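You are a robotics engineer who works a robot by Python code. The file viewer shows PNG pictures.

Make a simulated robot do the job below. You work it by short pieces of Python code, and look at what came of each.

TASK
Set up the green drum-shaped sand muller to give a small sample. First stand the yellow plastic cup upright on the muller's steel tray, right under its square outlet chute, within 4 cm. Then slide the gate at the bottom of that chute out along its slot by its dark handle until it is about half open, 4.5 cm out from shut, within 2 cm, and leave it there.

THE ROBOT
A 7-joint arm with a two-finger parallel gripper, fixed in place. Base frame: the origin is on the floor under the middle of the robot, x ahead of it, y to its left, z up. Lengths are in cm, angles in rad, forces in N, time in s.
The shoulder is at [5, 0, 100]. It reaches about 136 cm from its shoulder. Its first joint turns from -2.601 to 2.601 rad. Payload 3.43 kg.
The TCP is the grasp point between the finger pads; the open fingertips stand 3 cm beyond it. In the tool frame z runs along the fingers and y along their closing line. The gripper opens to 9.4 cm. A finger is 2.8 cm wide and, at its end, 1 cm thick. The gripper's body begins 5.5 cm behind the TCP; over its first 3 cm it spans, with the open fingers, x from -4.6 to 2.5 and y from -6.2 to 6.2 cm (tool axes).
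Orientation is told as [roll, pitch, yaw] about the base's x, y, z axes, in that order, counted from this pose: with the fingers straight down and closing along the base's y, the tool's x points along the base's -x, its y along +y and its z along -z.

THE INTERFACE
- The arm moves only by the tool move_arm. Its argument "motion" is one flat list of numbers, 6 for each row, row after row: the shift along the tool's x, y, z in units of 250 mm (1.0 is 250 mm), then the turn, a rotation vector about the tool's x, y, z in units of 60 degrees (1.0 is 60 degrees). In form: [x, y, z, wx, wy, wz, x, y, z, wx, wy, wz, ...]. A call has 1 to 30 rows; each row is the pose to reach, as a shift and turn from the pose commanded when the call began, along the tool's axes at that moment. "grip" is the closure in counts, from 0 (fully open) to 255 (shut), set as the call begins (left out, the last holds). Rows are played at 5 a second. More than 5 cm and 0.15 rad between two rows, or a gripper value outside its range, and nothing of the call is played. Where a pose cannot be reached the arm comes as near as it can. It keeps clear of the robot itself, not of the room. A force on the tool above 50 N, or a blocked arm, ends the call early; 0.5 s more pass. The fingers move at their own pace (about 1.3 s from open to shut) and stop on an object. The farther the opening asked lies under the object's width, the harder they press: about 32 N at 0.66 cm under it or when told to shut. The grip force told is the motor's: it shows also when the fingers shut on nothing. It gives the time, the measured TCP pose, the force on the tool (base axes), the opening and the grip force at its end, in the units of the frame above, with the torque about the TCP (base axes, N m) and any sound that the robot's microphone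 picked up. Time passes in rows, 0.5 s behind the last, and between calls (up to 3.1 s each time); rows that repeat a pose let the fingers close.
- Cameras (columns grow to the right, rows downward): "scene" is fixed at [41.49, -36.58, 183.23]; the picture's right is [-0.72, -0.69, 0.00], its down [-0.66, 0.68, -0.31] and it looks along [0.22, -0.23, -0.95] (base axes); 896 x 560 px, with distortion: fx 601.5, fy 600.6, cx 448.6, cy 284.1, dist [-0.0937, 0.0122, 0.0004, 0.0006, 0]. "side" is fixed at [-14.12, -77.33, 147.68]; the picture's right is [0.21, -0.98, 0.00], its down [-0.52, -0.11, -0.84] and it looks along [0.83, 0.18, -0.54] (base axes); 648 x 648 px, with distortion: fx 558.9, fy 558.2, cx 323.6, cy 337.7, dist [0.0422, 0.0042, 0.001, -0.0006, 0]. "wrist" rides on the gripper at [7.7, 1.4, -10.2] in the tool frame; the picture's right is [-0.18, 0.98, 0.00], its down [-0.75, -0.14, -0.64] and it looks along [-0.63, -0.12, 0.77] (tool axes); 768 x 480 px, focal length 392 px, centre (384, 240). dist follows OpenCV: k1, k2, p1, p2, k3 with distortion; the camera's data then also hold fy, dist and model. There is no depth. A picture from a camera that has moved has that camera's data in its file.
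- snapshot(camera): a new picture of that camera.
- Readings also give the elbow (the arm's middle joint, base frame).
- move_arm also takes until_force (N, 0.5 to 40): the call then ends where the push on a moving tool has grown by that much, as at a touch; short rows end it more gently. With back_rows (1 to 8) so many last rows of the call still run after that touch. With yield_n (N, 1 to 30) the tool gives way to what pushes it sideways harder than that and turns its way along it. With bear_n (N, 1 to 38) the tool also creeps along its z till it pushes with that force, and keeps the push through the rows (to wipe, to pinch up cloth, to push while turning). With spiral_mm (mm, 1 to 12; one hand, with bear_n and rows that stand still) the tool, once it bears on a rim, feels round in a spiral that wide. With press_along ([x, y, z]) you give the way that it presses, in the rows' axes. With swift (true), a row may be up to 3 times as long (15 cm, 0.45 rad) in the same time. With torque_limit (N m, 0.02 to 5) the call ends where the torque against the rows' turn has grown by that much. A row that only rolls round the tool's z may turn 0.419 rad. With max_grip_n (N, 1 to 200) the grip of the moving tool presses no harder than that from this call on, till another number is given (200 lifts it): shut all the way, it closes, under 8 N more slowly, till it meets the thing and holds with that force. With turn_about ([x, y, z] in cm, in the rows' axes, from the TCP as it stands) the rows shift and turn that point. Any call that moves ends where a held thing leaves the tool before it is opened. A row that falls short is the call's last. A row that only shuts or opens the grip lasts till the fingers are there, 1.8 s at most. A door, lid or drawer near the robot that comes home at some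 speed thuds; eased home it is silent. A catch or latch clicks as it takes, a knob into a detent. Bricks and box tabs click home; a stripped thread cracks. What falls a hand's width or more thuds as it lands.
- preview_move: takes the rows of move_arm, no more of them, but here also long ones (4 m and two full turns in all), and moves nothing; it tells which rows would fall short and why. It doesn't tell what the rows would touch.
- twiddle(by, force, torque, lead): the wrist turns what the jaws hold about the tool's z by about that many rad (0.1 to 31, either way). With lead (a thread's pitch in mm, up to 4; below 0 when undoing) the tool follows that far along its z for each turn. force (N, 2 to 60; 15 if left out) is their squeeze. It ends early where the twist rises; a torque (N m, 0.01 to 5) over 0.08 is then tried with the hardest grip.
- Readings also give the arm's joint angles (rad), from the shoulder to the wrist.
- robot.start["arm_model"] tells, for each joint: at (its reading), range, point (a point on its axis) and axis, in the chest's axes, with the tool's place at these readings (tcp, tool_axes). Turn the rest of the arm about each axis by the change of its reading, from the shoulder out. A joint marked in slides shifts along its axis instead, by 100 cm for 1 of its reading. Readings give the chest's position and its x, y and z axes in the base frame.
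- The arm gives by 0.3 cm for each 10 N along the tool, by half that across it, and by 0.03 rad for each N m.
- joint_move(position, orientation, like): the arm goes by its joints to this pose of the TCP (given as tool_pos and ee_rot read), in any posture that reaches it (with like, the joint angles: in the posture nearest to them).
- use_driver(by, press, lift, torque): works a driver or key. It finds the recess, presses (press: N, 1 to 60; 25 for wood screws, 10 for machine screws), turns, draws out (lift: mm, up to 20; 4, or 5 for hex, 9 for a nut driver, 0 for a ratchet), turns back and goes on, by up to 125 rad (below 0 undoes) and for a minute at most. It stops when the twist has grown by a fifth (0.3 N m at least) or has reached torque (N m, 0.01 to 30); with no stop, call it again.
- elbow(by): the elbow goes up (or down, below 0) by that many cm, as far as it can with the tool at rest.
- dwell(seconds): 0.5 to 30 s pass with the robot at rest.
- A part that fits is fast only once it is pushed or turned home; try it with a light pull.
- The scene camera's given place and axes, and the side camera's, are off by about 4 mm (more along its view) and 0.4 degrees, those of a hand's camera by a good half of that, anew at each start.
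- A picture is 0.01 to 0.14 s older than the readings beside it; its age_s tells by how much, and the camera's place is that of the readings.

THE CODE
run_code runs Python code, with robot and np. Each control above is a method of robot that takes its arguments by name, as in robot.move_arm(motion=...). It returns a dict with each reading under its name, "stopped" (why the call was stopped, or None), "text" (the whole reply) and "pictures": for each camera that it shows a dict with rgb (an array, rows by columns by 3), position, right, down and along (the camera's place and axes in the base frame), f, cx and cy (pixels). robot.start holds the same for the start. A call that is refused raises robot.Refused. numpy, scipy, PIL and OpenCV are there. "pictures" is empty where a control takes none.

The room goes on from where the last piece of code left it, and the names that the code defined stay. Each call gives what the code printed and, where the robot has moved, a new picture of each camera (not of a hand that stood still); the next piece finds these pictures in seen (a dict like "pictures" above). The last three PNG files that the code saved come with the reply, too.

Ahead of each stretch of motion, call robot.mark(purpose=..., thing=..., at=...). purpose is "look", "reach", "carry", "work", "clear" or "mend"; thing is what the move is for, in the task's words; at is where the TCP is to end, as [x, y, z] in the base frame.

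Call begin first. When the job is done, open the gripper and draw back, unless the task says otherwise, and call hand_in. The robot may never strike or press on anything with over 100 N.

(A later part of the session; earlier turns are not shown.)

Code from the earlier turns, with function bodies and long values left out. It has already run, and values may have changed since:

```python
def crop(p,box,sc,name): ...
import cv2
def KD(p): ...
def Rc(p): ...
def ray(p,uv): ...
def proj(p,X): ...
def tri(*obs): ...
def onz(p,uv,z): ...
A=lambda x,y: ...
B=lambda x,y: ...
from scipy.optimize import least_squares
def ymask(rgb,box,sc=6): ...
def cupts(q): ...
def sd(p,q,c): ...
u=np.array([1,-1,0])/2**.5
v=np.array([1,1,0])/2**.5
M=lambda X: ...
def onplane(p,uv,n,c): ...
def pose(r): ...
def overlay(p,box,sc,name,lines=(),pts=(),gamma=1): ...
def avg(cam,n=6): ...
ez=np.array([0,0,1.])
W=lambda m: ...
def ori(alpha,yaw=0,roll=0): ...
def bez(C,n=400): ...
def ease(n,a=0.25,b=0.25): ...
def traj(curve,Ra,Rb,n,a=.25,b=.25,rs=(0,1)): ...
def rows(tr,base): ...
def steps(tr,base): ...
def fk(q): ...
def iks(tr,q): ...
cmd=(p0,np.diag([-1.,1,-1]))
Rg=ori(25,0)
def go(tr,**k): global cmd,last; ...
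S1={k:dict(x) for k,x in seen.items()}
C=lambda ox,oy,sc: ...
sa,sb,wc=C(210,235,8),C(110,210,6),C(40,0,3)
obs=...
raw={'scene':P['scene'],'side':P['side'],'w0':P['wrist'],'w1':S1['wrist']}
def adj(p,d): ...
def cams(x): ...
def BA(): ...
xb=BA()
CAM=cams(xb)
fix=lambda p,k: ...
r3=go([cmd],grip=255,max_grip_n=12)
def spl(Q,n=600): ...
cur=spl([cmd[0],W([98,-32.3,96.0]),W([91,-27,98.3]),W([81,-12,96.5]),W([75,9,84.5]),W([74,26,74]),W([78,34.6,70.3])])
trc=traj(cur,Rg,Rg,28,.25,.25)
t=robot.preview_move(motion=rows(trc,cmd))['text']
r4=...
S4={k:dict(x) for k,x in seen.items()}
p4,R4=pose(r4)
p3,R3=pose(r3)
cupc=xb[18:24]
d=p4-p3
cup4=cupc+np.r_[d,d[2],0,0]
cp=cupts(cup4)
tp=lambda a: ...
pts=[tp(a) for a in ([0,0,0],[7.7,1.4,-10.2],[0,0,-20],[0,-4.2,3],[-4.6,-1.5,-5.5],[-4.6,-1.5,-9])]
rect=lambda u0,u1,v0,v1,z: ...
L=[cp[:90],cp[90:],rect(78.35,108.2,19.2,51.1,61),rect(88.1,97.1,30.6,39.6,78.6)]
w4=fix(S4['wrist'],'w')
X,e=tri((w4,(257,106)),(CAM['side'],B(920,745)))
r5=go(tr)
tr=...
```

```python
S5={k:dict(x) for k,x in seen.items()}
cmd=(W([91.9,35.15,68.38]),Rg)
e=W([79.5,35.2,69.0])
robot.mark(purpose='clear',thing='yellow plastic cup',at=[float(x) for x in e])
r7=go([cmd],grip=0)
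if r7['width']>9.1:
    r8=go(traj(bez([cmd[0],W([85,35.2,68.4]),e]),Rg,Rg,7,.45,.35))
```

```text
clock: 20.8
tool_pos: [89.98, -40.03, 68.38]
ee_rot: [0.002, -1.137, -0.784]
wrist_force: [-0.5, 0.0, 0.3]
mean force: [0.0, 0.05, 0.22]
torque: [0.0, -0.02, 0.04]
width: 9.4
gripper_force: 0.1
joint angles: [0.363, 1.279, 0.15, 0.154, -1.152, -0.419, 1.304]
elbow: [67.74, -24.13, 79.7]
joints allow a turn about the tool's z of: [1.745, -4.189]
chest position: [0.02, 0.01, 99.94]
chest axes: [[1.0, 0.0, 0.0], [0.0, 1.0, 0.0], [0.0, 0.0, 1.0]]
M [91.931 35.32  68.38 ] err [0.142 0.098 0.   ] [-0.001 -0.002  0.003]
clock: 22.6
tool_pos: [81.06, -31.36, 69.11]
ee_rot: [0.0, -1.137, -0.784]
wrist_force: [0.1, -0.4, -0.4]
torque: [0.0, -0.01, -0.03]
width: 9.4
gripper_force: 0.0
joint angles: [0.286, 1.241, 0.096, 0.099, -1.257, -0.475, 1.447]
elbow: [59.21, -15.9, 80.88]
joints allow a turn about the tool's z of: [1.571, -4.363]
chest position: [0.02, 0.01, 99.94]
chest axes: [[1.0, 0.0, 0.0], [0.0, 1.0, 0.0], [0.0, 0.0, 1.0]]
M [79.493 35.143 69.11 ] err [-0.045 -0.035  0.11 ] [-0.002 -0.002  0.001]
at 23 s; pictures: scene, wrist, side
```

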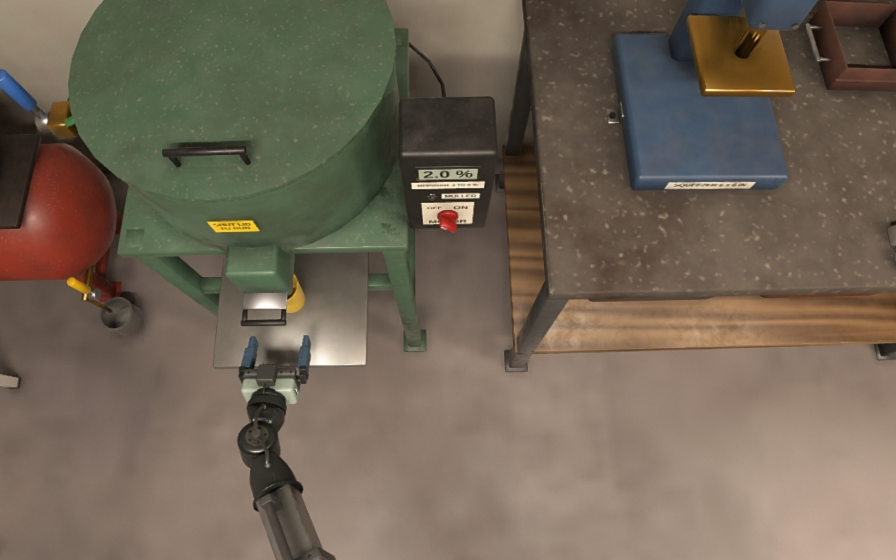

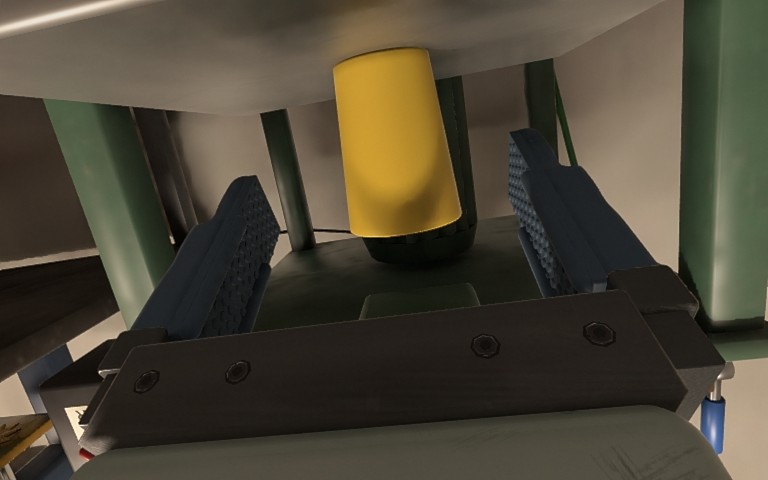

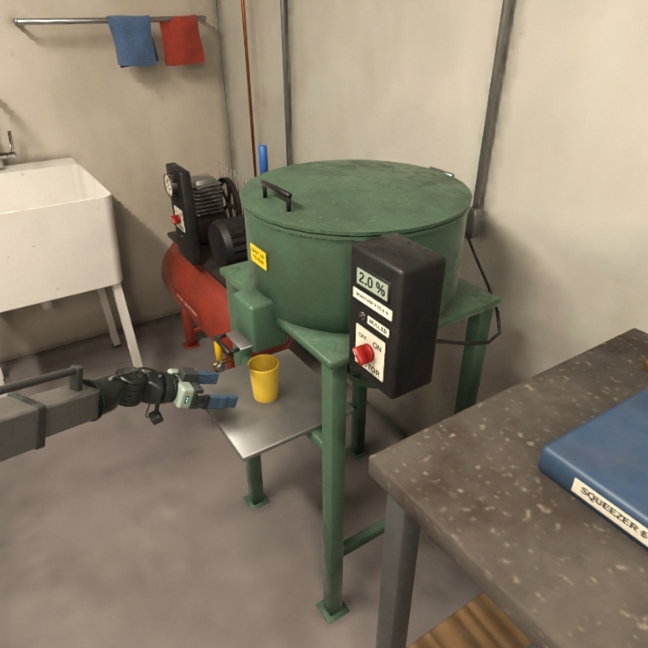

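```python
S6={k:dict(x) for k,x in seen.items()}
w6=fix(S6['wrist'],'w');sd6=fix(S6['side'],'side')
c6=ymask(w6['rgb'],(320,44,480,250),3)[::8];c7=ymask(sd6['rgb'],(240,348,290,410))[::6]
r=least_squares(lambda d:np.r_[sd(w6,cupc+np.r_[d,d[2],0,0],c6),sd(sd6,cupc+np.r_[d,d[2],0,0],c7)],W([92.4,35.1,61.5])-cupc[:3],loss='soft_l1');print('cup',M(cupc[:3]+r.x),np.std(r.fun))
for uv in ((365,295),(476,282)): print('chute back corner',M(onz(w6,uv,78.9)))
Rh=ori(0,0,-90)
tr=traj(bez([cmd[0],W([74.5,35.15,70]),W([72.5,35.1,80.4]),W([76,35.1,80.4])]),Rg,Rh,16,.25,.3)
print(steps(tr,cmd))
for (p,R),q in list(zip(tr,iks(tr,last['joint angles']))):
    tips=np.array([M(p+R@np.array([a,b,3.])) for a in(-1.4,1.4) for b in (-5.7,5.7)])
    print(M(p),q,tips[:,0].max().round(1),tips[:,2].max().round(1))
print(robot.preview_move(motion=rows(tr,cmd))['text'])
```

```text
cup [92.523 35.031 61.54 ] 6.622329142843639
chute back corner [98.392 30.269 78.9  ]
chute back corner [98.188 39.885 78.9  ]
(np.float64(1.1295943523690084), 0.12635666413682797)
[79.287 35.198 69.049] [ 0.281  1.24   0.098  0.098 -1.27  -0.483  1.438] 82.6 69.2
[78.697 35.192 69.25 ] [ 0.272  1.236  0.095  0.095 -1.313 -0.502  1.415] 82.1 69.8
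[77.88  35.183 69.7  ] [ 0.26   1.233  0.092  0.092 -1.372 -0.531  1.372] 81.4 70.9
[77.038 35.172 70.406] [ 0.246  1.231  0.089  0.089 -1.434 -0.562  1.314] 80.7 72.3
[76.306 35.163 71.265] [ 0.235  1.23   0.085  0.085 -1.494 -0.591  1.247] 80.0 73.9
[75.694 35.153 72.215] [ 0.225  1.231  0.082  0.082 -1.551 -0.616  1.176] 79.4 75.5
[75.192 35.145 73.227] [ 0.218  1.233  0.079  0.079 -1.606 -0.636  1.102] 78.9 77.1
[74.792 35.137 74.283] [ 0.212  1.235  0.076  0.076 -1.662 -0.651  1.026] 78.5 78.7
[74.492 35.129 75.372] [ 0.209  1.238  0.074  0.074 -1.717 -0.661  0.948] 78.2 80.2
[74.3   35.122 76.485] [ 0.209  1.242  0.072  0.072 -1.773 -0.666  0.869] 77.9 81.7
[74.24  35.115 77.612] [ 0.211  1.247  0.07   0.07  -1.829 -0.665  0.789] 77.7 83.1
[74.359 35.109 78.724] [ 0.216  1.252  0.068  0.068 -1.886 -0.657  0.711] 77.7 84.4
[74.727 35.104 79.675] [ 0.224  1.258  0.068  0.068 -1.941 -0.644  0.641] 78.0 85.4
[75.313 35.101 80.237] [ 0.233  1.262  0.069  0.069 -1.99  -0.63   0.591] 78.4 86.0
[75.817 35.1   80.39 ] [ 0.241  1.262  0.071  0.071 -2.026 -0.62   0.564] 78.8 86.1
[76.  35.1 80.4] [ 0.244  1.261  0.071  0.071 -2.04  -0.616  0.556] 79.0 86.1
every row is in reach
at 23 s; pictures: scene, wrist, side
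```

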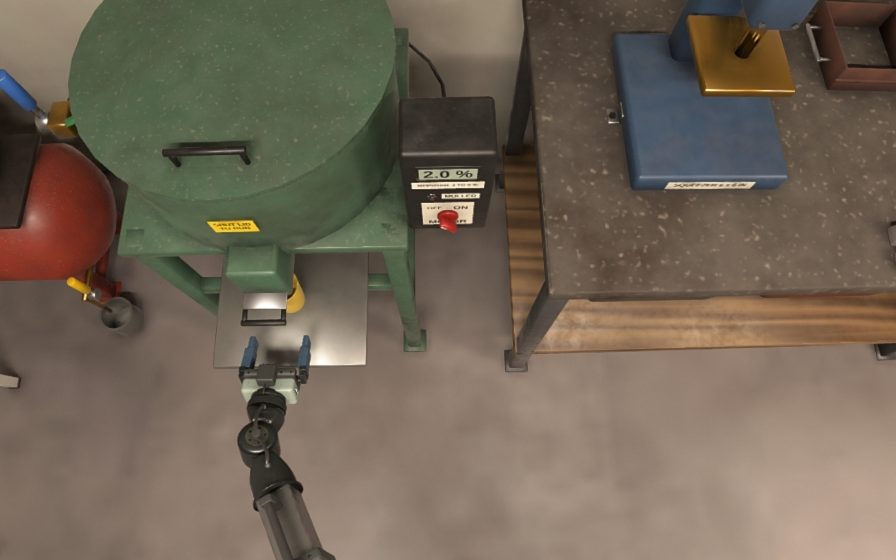

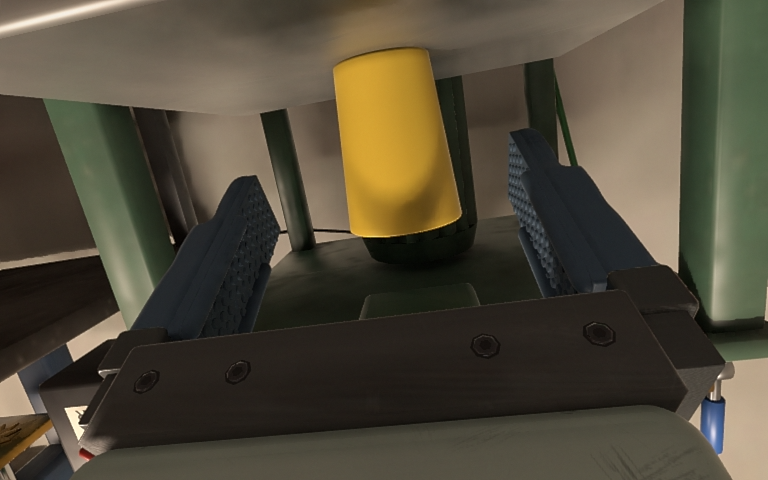

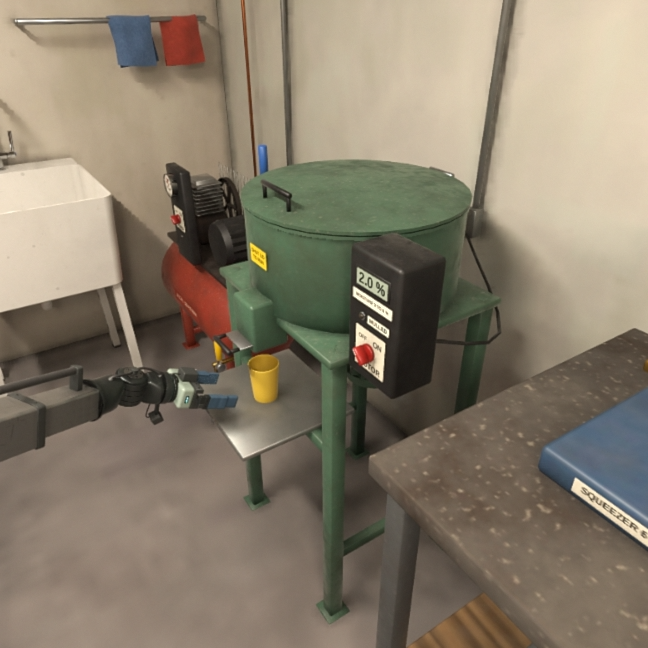

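```python
robot.mark(purpose='reach',thing='dark handle of the gate',at=[float(x) for x in W([81.5,35.1,80.4])])
tr=traj(bez([cmd[0],W([75.5,35.15,70.5]),W([74.5,35.1,78]),W([75.8,35.1,80.4])]),Rg,Rh,15,.25,.3)
print(steps(tr,cmd))
r9=go(tr,grip=120)
```

```text
(np.float64(1.0824764111110907), 0.13478033296426165)
clock: 25.9
tool_pos: [78.36, -28.82, 80.58]
ee_rot: [-1.568, -0.003, 0.782]
wrist_force: [-0.1, -0.7, 0.2]
torque: [0.0, -0.04, -0.03]
width: 5.2
gripper_force: 0.1
joint angles: [0.243, 1.262, 0.07, 0.072, -2.03, -0.618, 0.548]
elbow: [55.11, -12.4, 83.73]
joints allow a turn about the tool's z of: [2.443, -3.491]
chest position: [0.02, 0.01, 99.94]
chest axes: [[1.0, 0.0, 0.0], [0.0, 1.0, 0.0], [0.0, 0.0, 1.0]]
M [75.788 35.03  80.58 ] err [-0.058 -0.041  0.18 ] [ 0.004 -0.    -0.003]
at 26 s; pictures: scene, wrist, side
```

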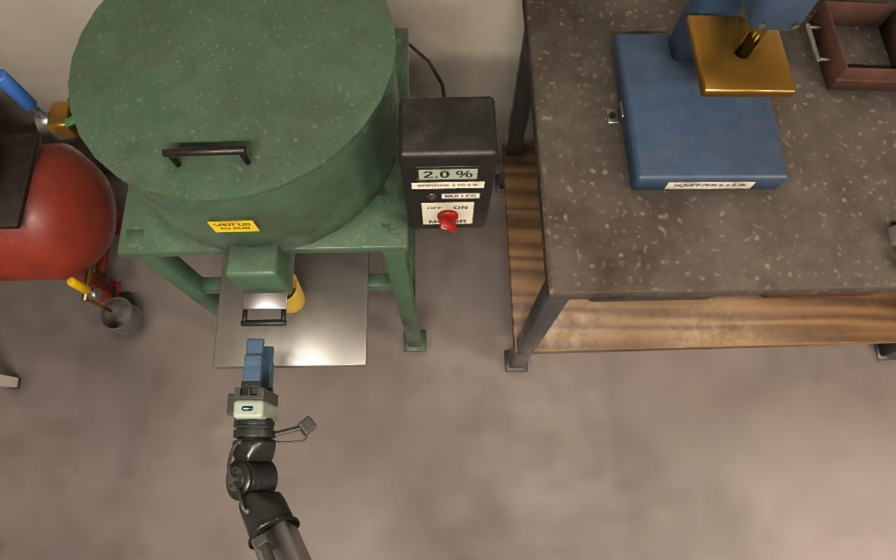

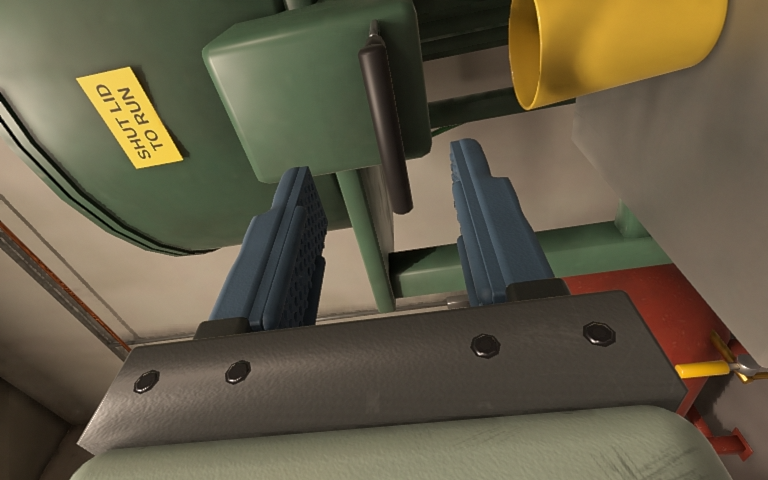

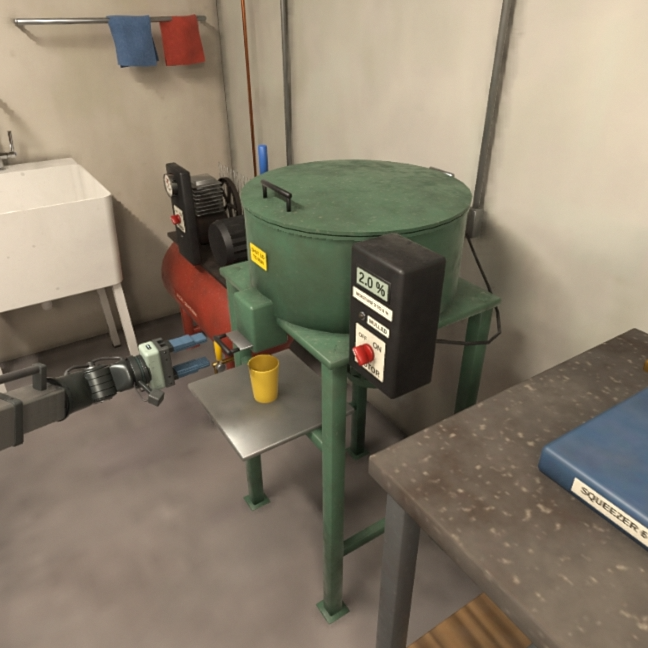

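```python
S7={k:dict(x) for k,x in seen.items()}
raw['w7']=S7['wrist']
obs['lTR']['w7']=(77,78);obs['lBR']['w7']=(130.5,66.5);obs['lTL']['w7']=(135,168);obs['lBL']['w7']=(183,159)
obs['barR']['w7']=(373.5,52);obs['barL']['w7']=(402,207)
xb_old=xb.copy()
xb=BA();CAM=cams(xb)
for nm,x in (('old',xb_old),('new',xb)):
    c=cams(x)
    for k in ('barR','barL'):
        X,e=tri(*[(c[a],b) for a,b in obs[k].items() if a!='side']);print(nm,k,M(X),e)
p9,R9=pose(r9)
pts=[p9+R9@np.array([a,b,3]) for a in (-1.4,1.4) for b in (-2.6,2.6)]
overlay(CAM['w7'],(180,0,560,300),3,'a.png',[np.array([W([82.65,31,80.4]),W([82.65,39.2,80.4])])],pts,.7)
```

```text
[[ 0.472  0.267  0.028 -0.045 -0.16  -0.298]
 [-0.014  0.449 -0.269 -0.416 -0.04  -0.32 ]
 [ 0.012 -0.14  -0.561  0.092  0.105  0.088]] 
cup [ 47.172 -93.795  86.308  96.229   2.856   3.679] [ 99.679 -32.968  86.308] [0.08  0.079 0.075 0.057 0.023 0.023] 
screw [ 2.363  2.16   3.929 -6.652] rms 0.3391521008590553 3.299681835160103
lTL [ 92.936  38.6   101.359] [0.076 0.052 0.122]
lTR [ 93.005  31.567 101.254] [0.072 0.055 0.117]
lBR [92.982 31.579 97.19 ] [0.076 0.05  0.111]
lBL [92.917 38.61  97.244] [0.081 0.052 0.11 ]
spot1 [94.81  56.446 86.803] [0.891 0.121 1.425]
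sqBR [103.719 -53.135  87.564] [0.134 0.259 0.113]
sqTR [103.661 -52.988  90.014] [0.112 0.193 0.1  ]
trayFL [78.431 51.12  61.298] [0.227 0.162 0.243]
trayFR [78.372 19.333 61.306] [0.166 0.118 0.234]
gateFR [85.094 31.097 80.559] [0.203 0.128 0.236]
gateFL [85.201 39.081 80.529] [0.19  0.108 0.235]
gateBR [88.076 31.183 80.52 ] [0.167 0.093 0.216]
gateBL [88.175 39.167 80.524] [0.198 0.108 0.24 ]
barR [82.691 31.185 80.231] [0.123 0.074 0.047]
barL [82.705 39.203 80.311] [0.144 0.084 0.061]
old barR [82.543 31.065 80.196] [0.01, 0.01]
old barL [82.65  39.036 80.29 ] [0.13, 0.13]
new barR [82.613 31.181 80.225] [0.02, 0.02]
new barL [82.72  39.232 80.309] [0.07, 0.07]
at 26 s; pictures: a.png
```

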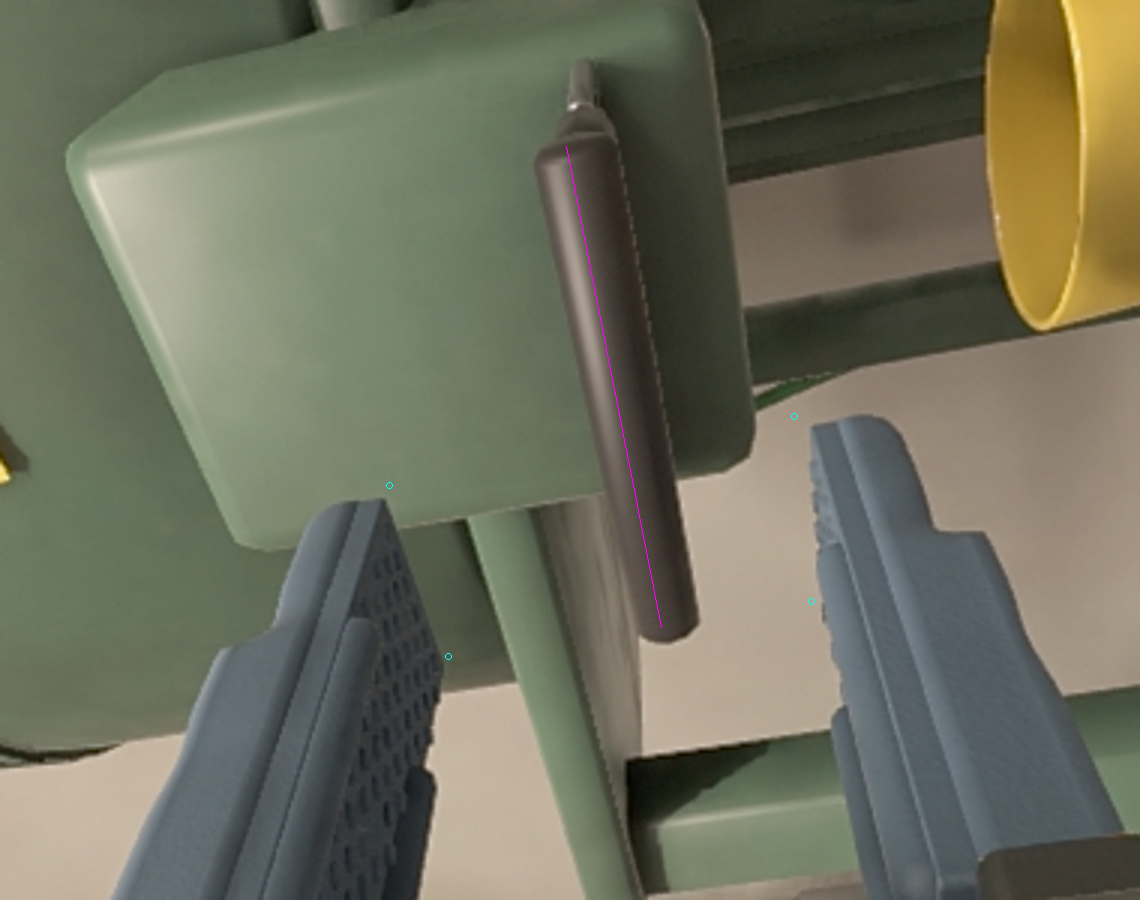

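```python
h=W([81.6,35.15,80.28])
robot.mark(purpose='reach',thing='dark handle of the gate',at=[float(x) for x in h])
r10=go(traj(bez([cmd[0],h]),Rh,Rh,6,.35,.55))
if not r10['stopped'] and abs(r10['tool_pos'][2]-80.27)<.3:
    r11=go([cmd],grip=255,max_grip_n=28)
```

```text
clock: 27.4
tool_pos: [82.58, -32.88, 80.36]
ee_rot: [-1.569, -0.003, 0.782]
wrist_force: [-0.1, 0.4, -0.7]
torque: [0.01, 0.0, 0.01]
width: 4.89
gripper_force: 0.0
joint angles: [0.286, 1.283, 0.094, 0.096, -2.044, -0.572, 0.552]
elbow: [59.23, -15.92, 83.42]
joints allow a turn about the tool's z of: [2.443, -3.491]
chest position: [0.02, 0.01, 99.94]
chest axes: [[1.0, 0.0, 0.0], [0.0, 1.0, 0.0], [0.0, 0.0, 1.0]]
M [81.643 35.143 80.36 ] err [ 0.025 -0.035  0.08 ] [ 0.003 -0.001 -0.003]
clock: 29.8
tool_pos: [82.57, -32.84, 80.15]
ee_rot: [-1.565, -0.003, 0.78]
wrist_force: [-0.8, -0.3, -2.1]
mean force: [-0.19, -0.12, -0.36]
torque: [-0.01, 0.04, -0.04]
width: 1.13
gripper_force: 26.3
joint angles: [0.284, 1.281, 0.094, 0.096, -2.04, -0.572, 0.548]
elbow: [59.45, -16.0, 83.03]
joints allow a turn about the tool's z of: [2.443, -3.491]
chest position: [0.04, -0.0, 99.94]
chest axes: [[1.0, 0.0, -0.0002], [0.0, 1.0, 0.0001], [0.0002, -0.0001, 1.0]]
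M [81.607 35.164 80.15 ] err [ 0.015  0.005 -0.13 ] [ 0.006  0.002 -0.005]
at 30 s; pictures: scene, wrist, side
```

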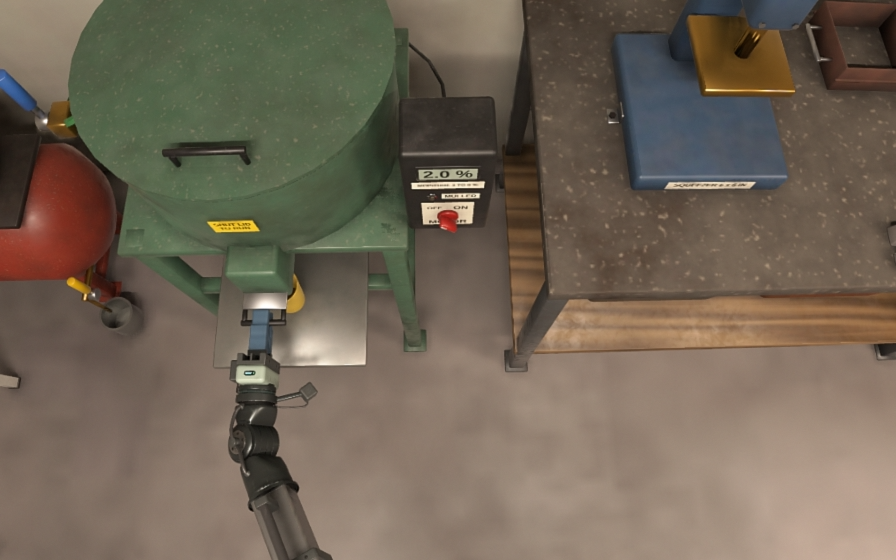

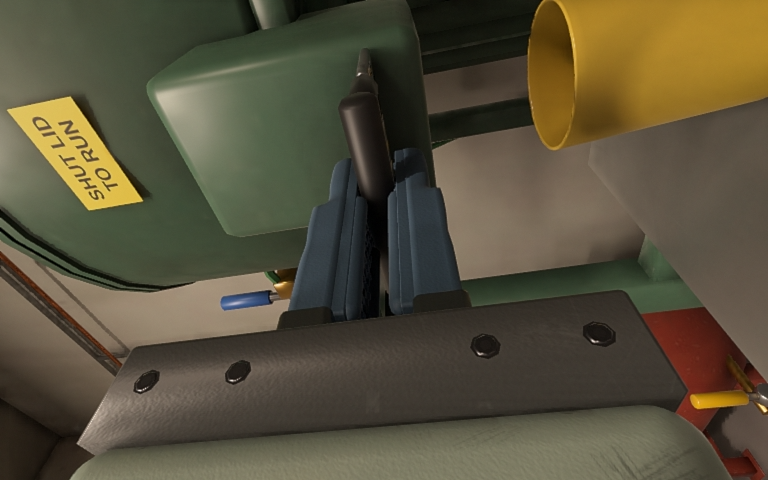

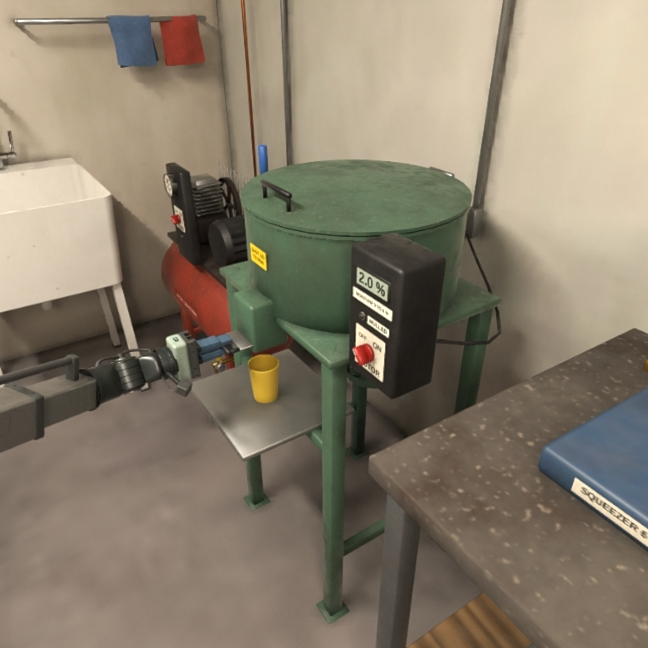

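```python
S8={k:dict(x) for k,x in seen.items()}
e=cmd[0]-u*4.55
robot.mark(purpose='work',thing='gate at the bottom of the chute',at=[float(x) for x in e])
r12=go(traj(bez([cmd[0],e]),Rh,Rh,12,.3,.3),until_force=30)
```

```text
clock: 32.4
tool_pos: [79.42, -29.68, 80.21]
ee_rot: [-1.565, -0.001, 0.78]
wrist_force: [5.0, -0.3, -0.2]
torque: [-0.03, 0.09, -0.18]
width: 1.13
gripper_force: 26.1
joint angles: [0.251, 1.265, 0.075, 0.079, -2.03, -0.607, 0.546]
elbow: [56.22, -13.12, 83.49]
joints allow a turn about the tool's z of: [2.443, -3.491]
chest position: [0.04, -0.0, 99.94]
chest axes: [[1.0, 0.0, -0.0002], [0.0, 1.0, 0.0001], [0.0002, -0.0001, 1.0]]
M [77.145 35.171 80.21 ] err [ 0.083 -0.052 -0.07 ] [ 0.005  0.003 -0.005]
at 32 s; pictures: scene, wrist, side
```

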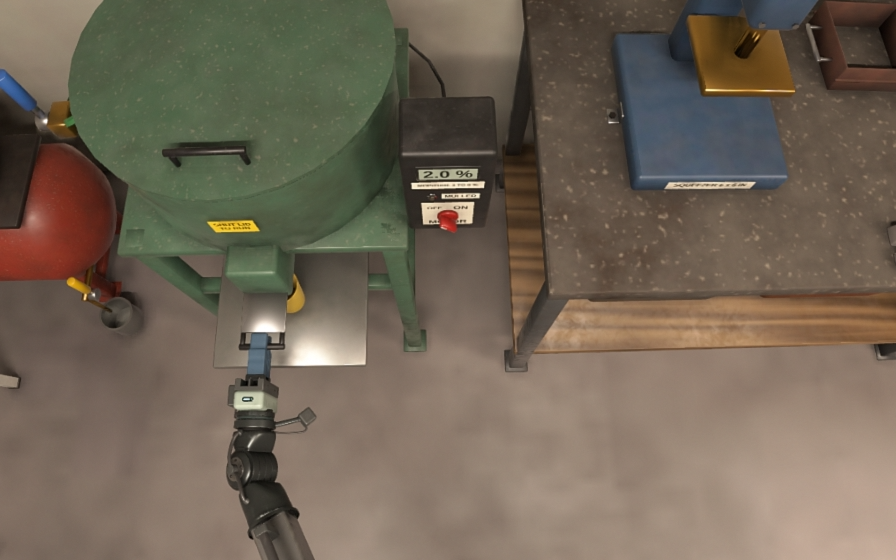

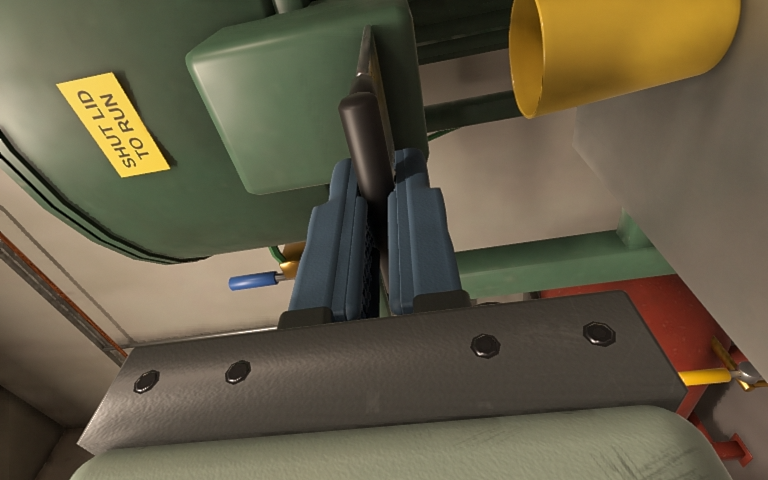

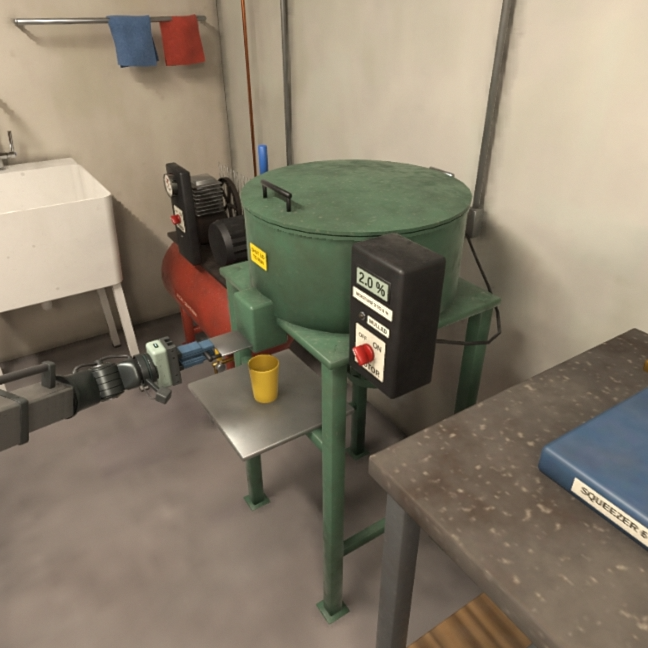

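```python
e=W([65,35.15,80.8])
tr=traj(bez([cmd[0],e]),Rh,Rh,8,.45,.45)
t=robot.preview_move(motion=rows(tr,cmd))['text'];print(t)
robot.mark(purpose='clear',thing='dark handle of the gate',at=[float(x) for x in e])
r13=go([cmd],grip=0)
if r13['width']>5 and 'every row' in t:
    r14=go(tr)
F={c:fix(avg(c,2),c) for c in ('scene','side')}
L=[np.array([W([82.7-d,31.2,80.25]),W([82.7-d,39.2,80.25])]) for d in (0,4.5)]+[rect(88.1,97.1,30.65,39.65,61.5)]
overlay(F['scene'],(200,240,340,380),6,'a.png',L,[],.8)
overlay(F['side'],(170,300,310,430),6,'b.png',L,[],.8)
def barpos(p):
    us=np.arange(74,85,.05);g=p['rgb'].astype(np.float32).mean(2)
    val=np.array([np.mean([cv2.getRectSubPix(g,(1,1),tuple(map(float,proj(p,W([a,b,80.25]))[0])))[0,0] for b in (34,35,36)]) for a in us])
    return us[val<(val.min()+np.median(val))/2].mean()
a,b=barpos(fix(S1['scene'],'scene')),barpos(F['scene']);print('bar',a,b,a-b)
c7=ymask(F['side']['rgb'],(240,348,290,410))[::6]
r=least_squares(lambda d:sd(F['side'],np.r_[d,61.5,71.42,cupc[4:]],c7),W([92.4,35.1,61.5])[:2],loss='soft_l1');print('cup',M(np.r_[r.x,61.5]),np.std(r.fun))
```

```text
every row is in reach
clock: 34.0
tool_pos: [79.36, -29.58, 80.21]
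ee_rot: [-1.57, -0.001, 0.783]
wrist_force: [-0.8, 0.2, -0.3]
mean force: [0.91, -0.33, -1.28]
torque: [-0.01, -0.02, -0.01]
width: 9.41
gripper_force: 0.1
joint angles: [0.251, 1.264, 0.075, 0.077, -2.04, -0.609, 0.555]
elbow: [55.86, -13.08, 83.58]
joints allow a turn about the tool's z of: [2.443, -3.491]
chest position: [0.02, 0.01, 99.94]
chest axes: [[1.0, 0.0, 0.0], [0.0, 1.0, 0.0], [0.0, 0.0, 1.0]]
M [77.032 35.2   80.21 ] err [ 0.023  0.048 -0.07 ] [ 0.001 -0.    -0.002]
clock: 36.0
tool_pos: [70.95, -21.15, 80.93]
ee_rot: [-1.57, -0.001, 0.783]
wrist_force: [-0.1, 0.6, 0.6]
torque: [-0.03, -0.04, 0.0]
width: 9.41
gripper_force: 0.0
joint angles: [0.134, 1.218, 0.026, 0.03, -1.993, -0.73, 0.543]
elbow: [47.08, -5.81, 84.26]
joints allow a turn about the tool's z of: [2.443, -3.491]
chest position: [0.02, 0.01, 99.94]
chest axes: [[1.0, 0.0, 0.0], [0.0, 1.0, 0.0], [0.0, 0.0, 1.0]]
M [65.125 35.214 80.93 ] err [ 0.133 -0.043  0.13 ] [ 0.001 -0.    -0.002]
bar 82.6562499999995 77.65555555555535 5.00069444444415
cup [92.592 35.981 61.5  ] 0.5868339339281634
at 36 s; pictures: scene, wrist, side, a.png, b.png
```

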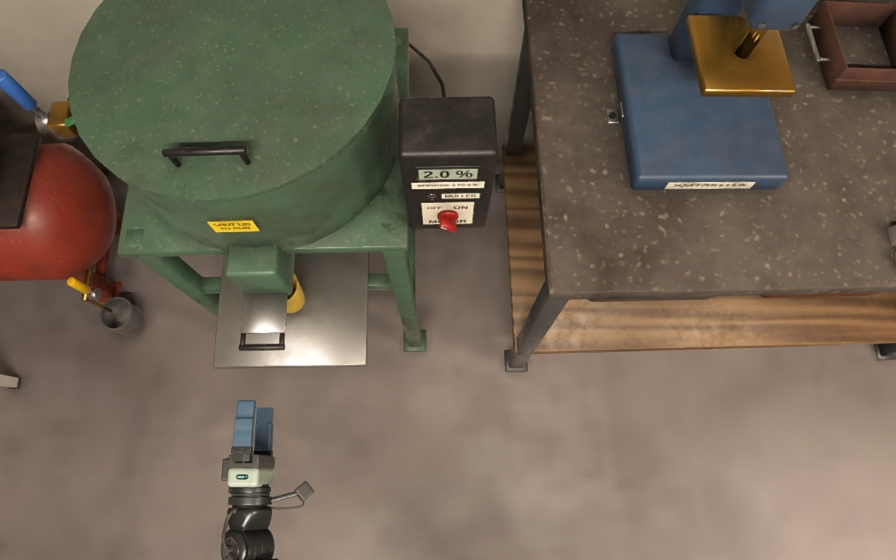

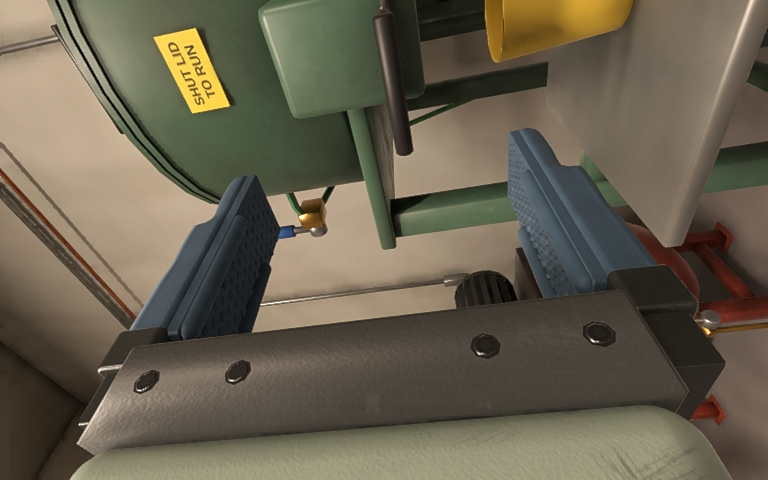

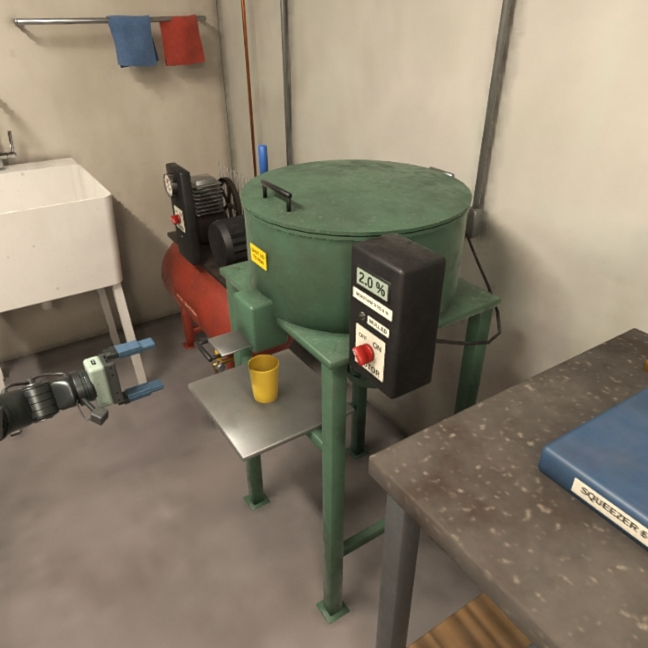

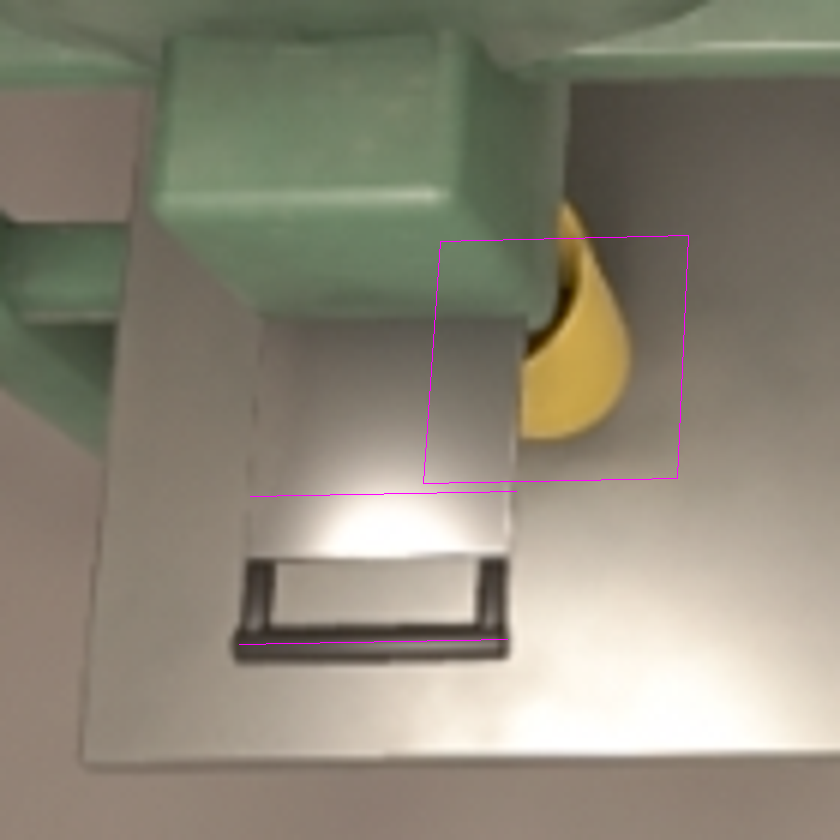

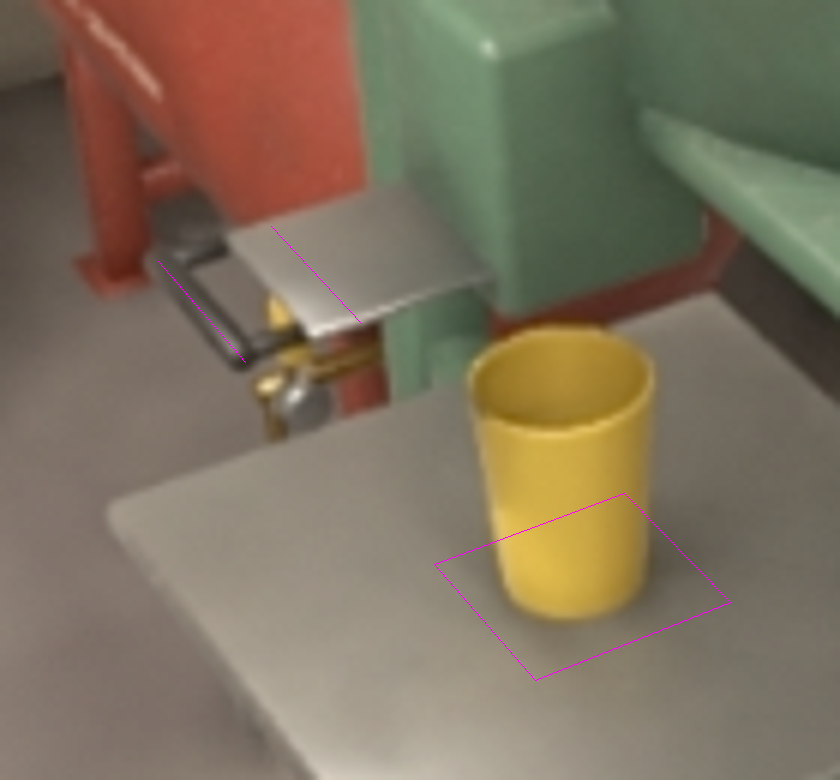

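Request:
hand_in()

```text
Handed in.
```

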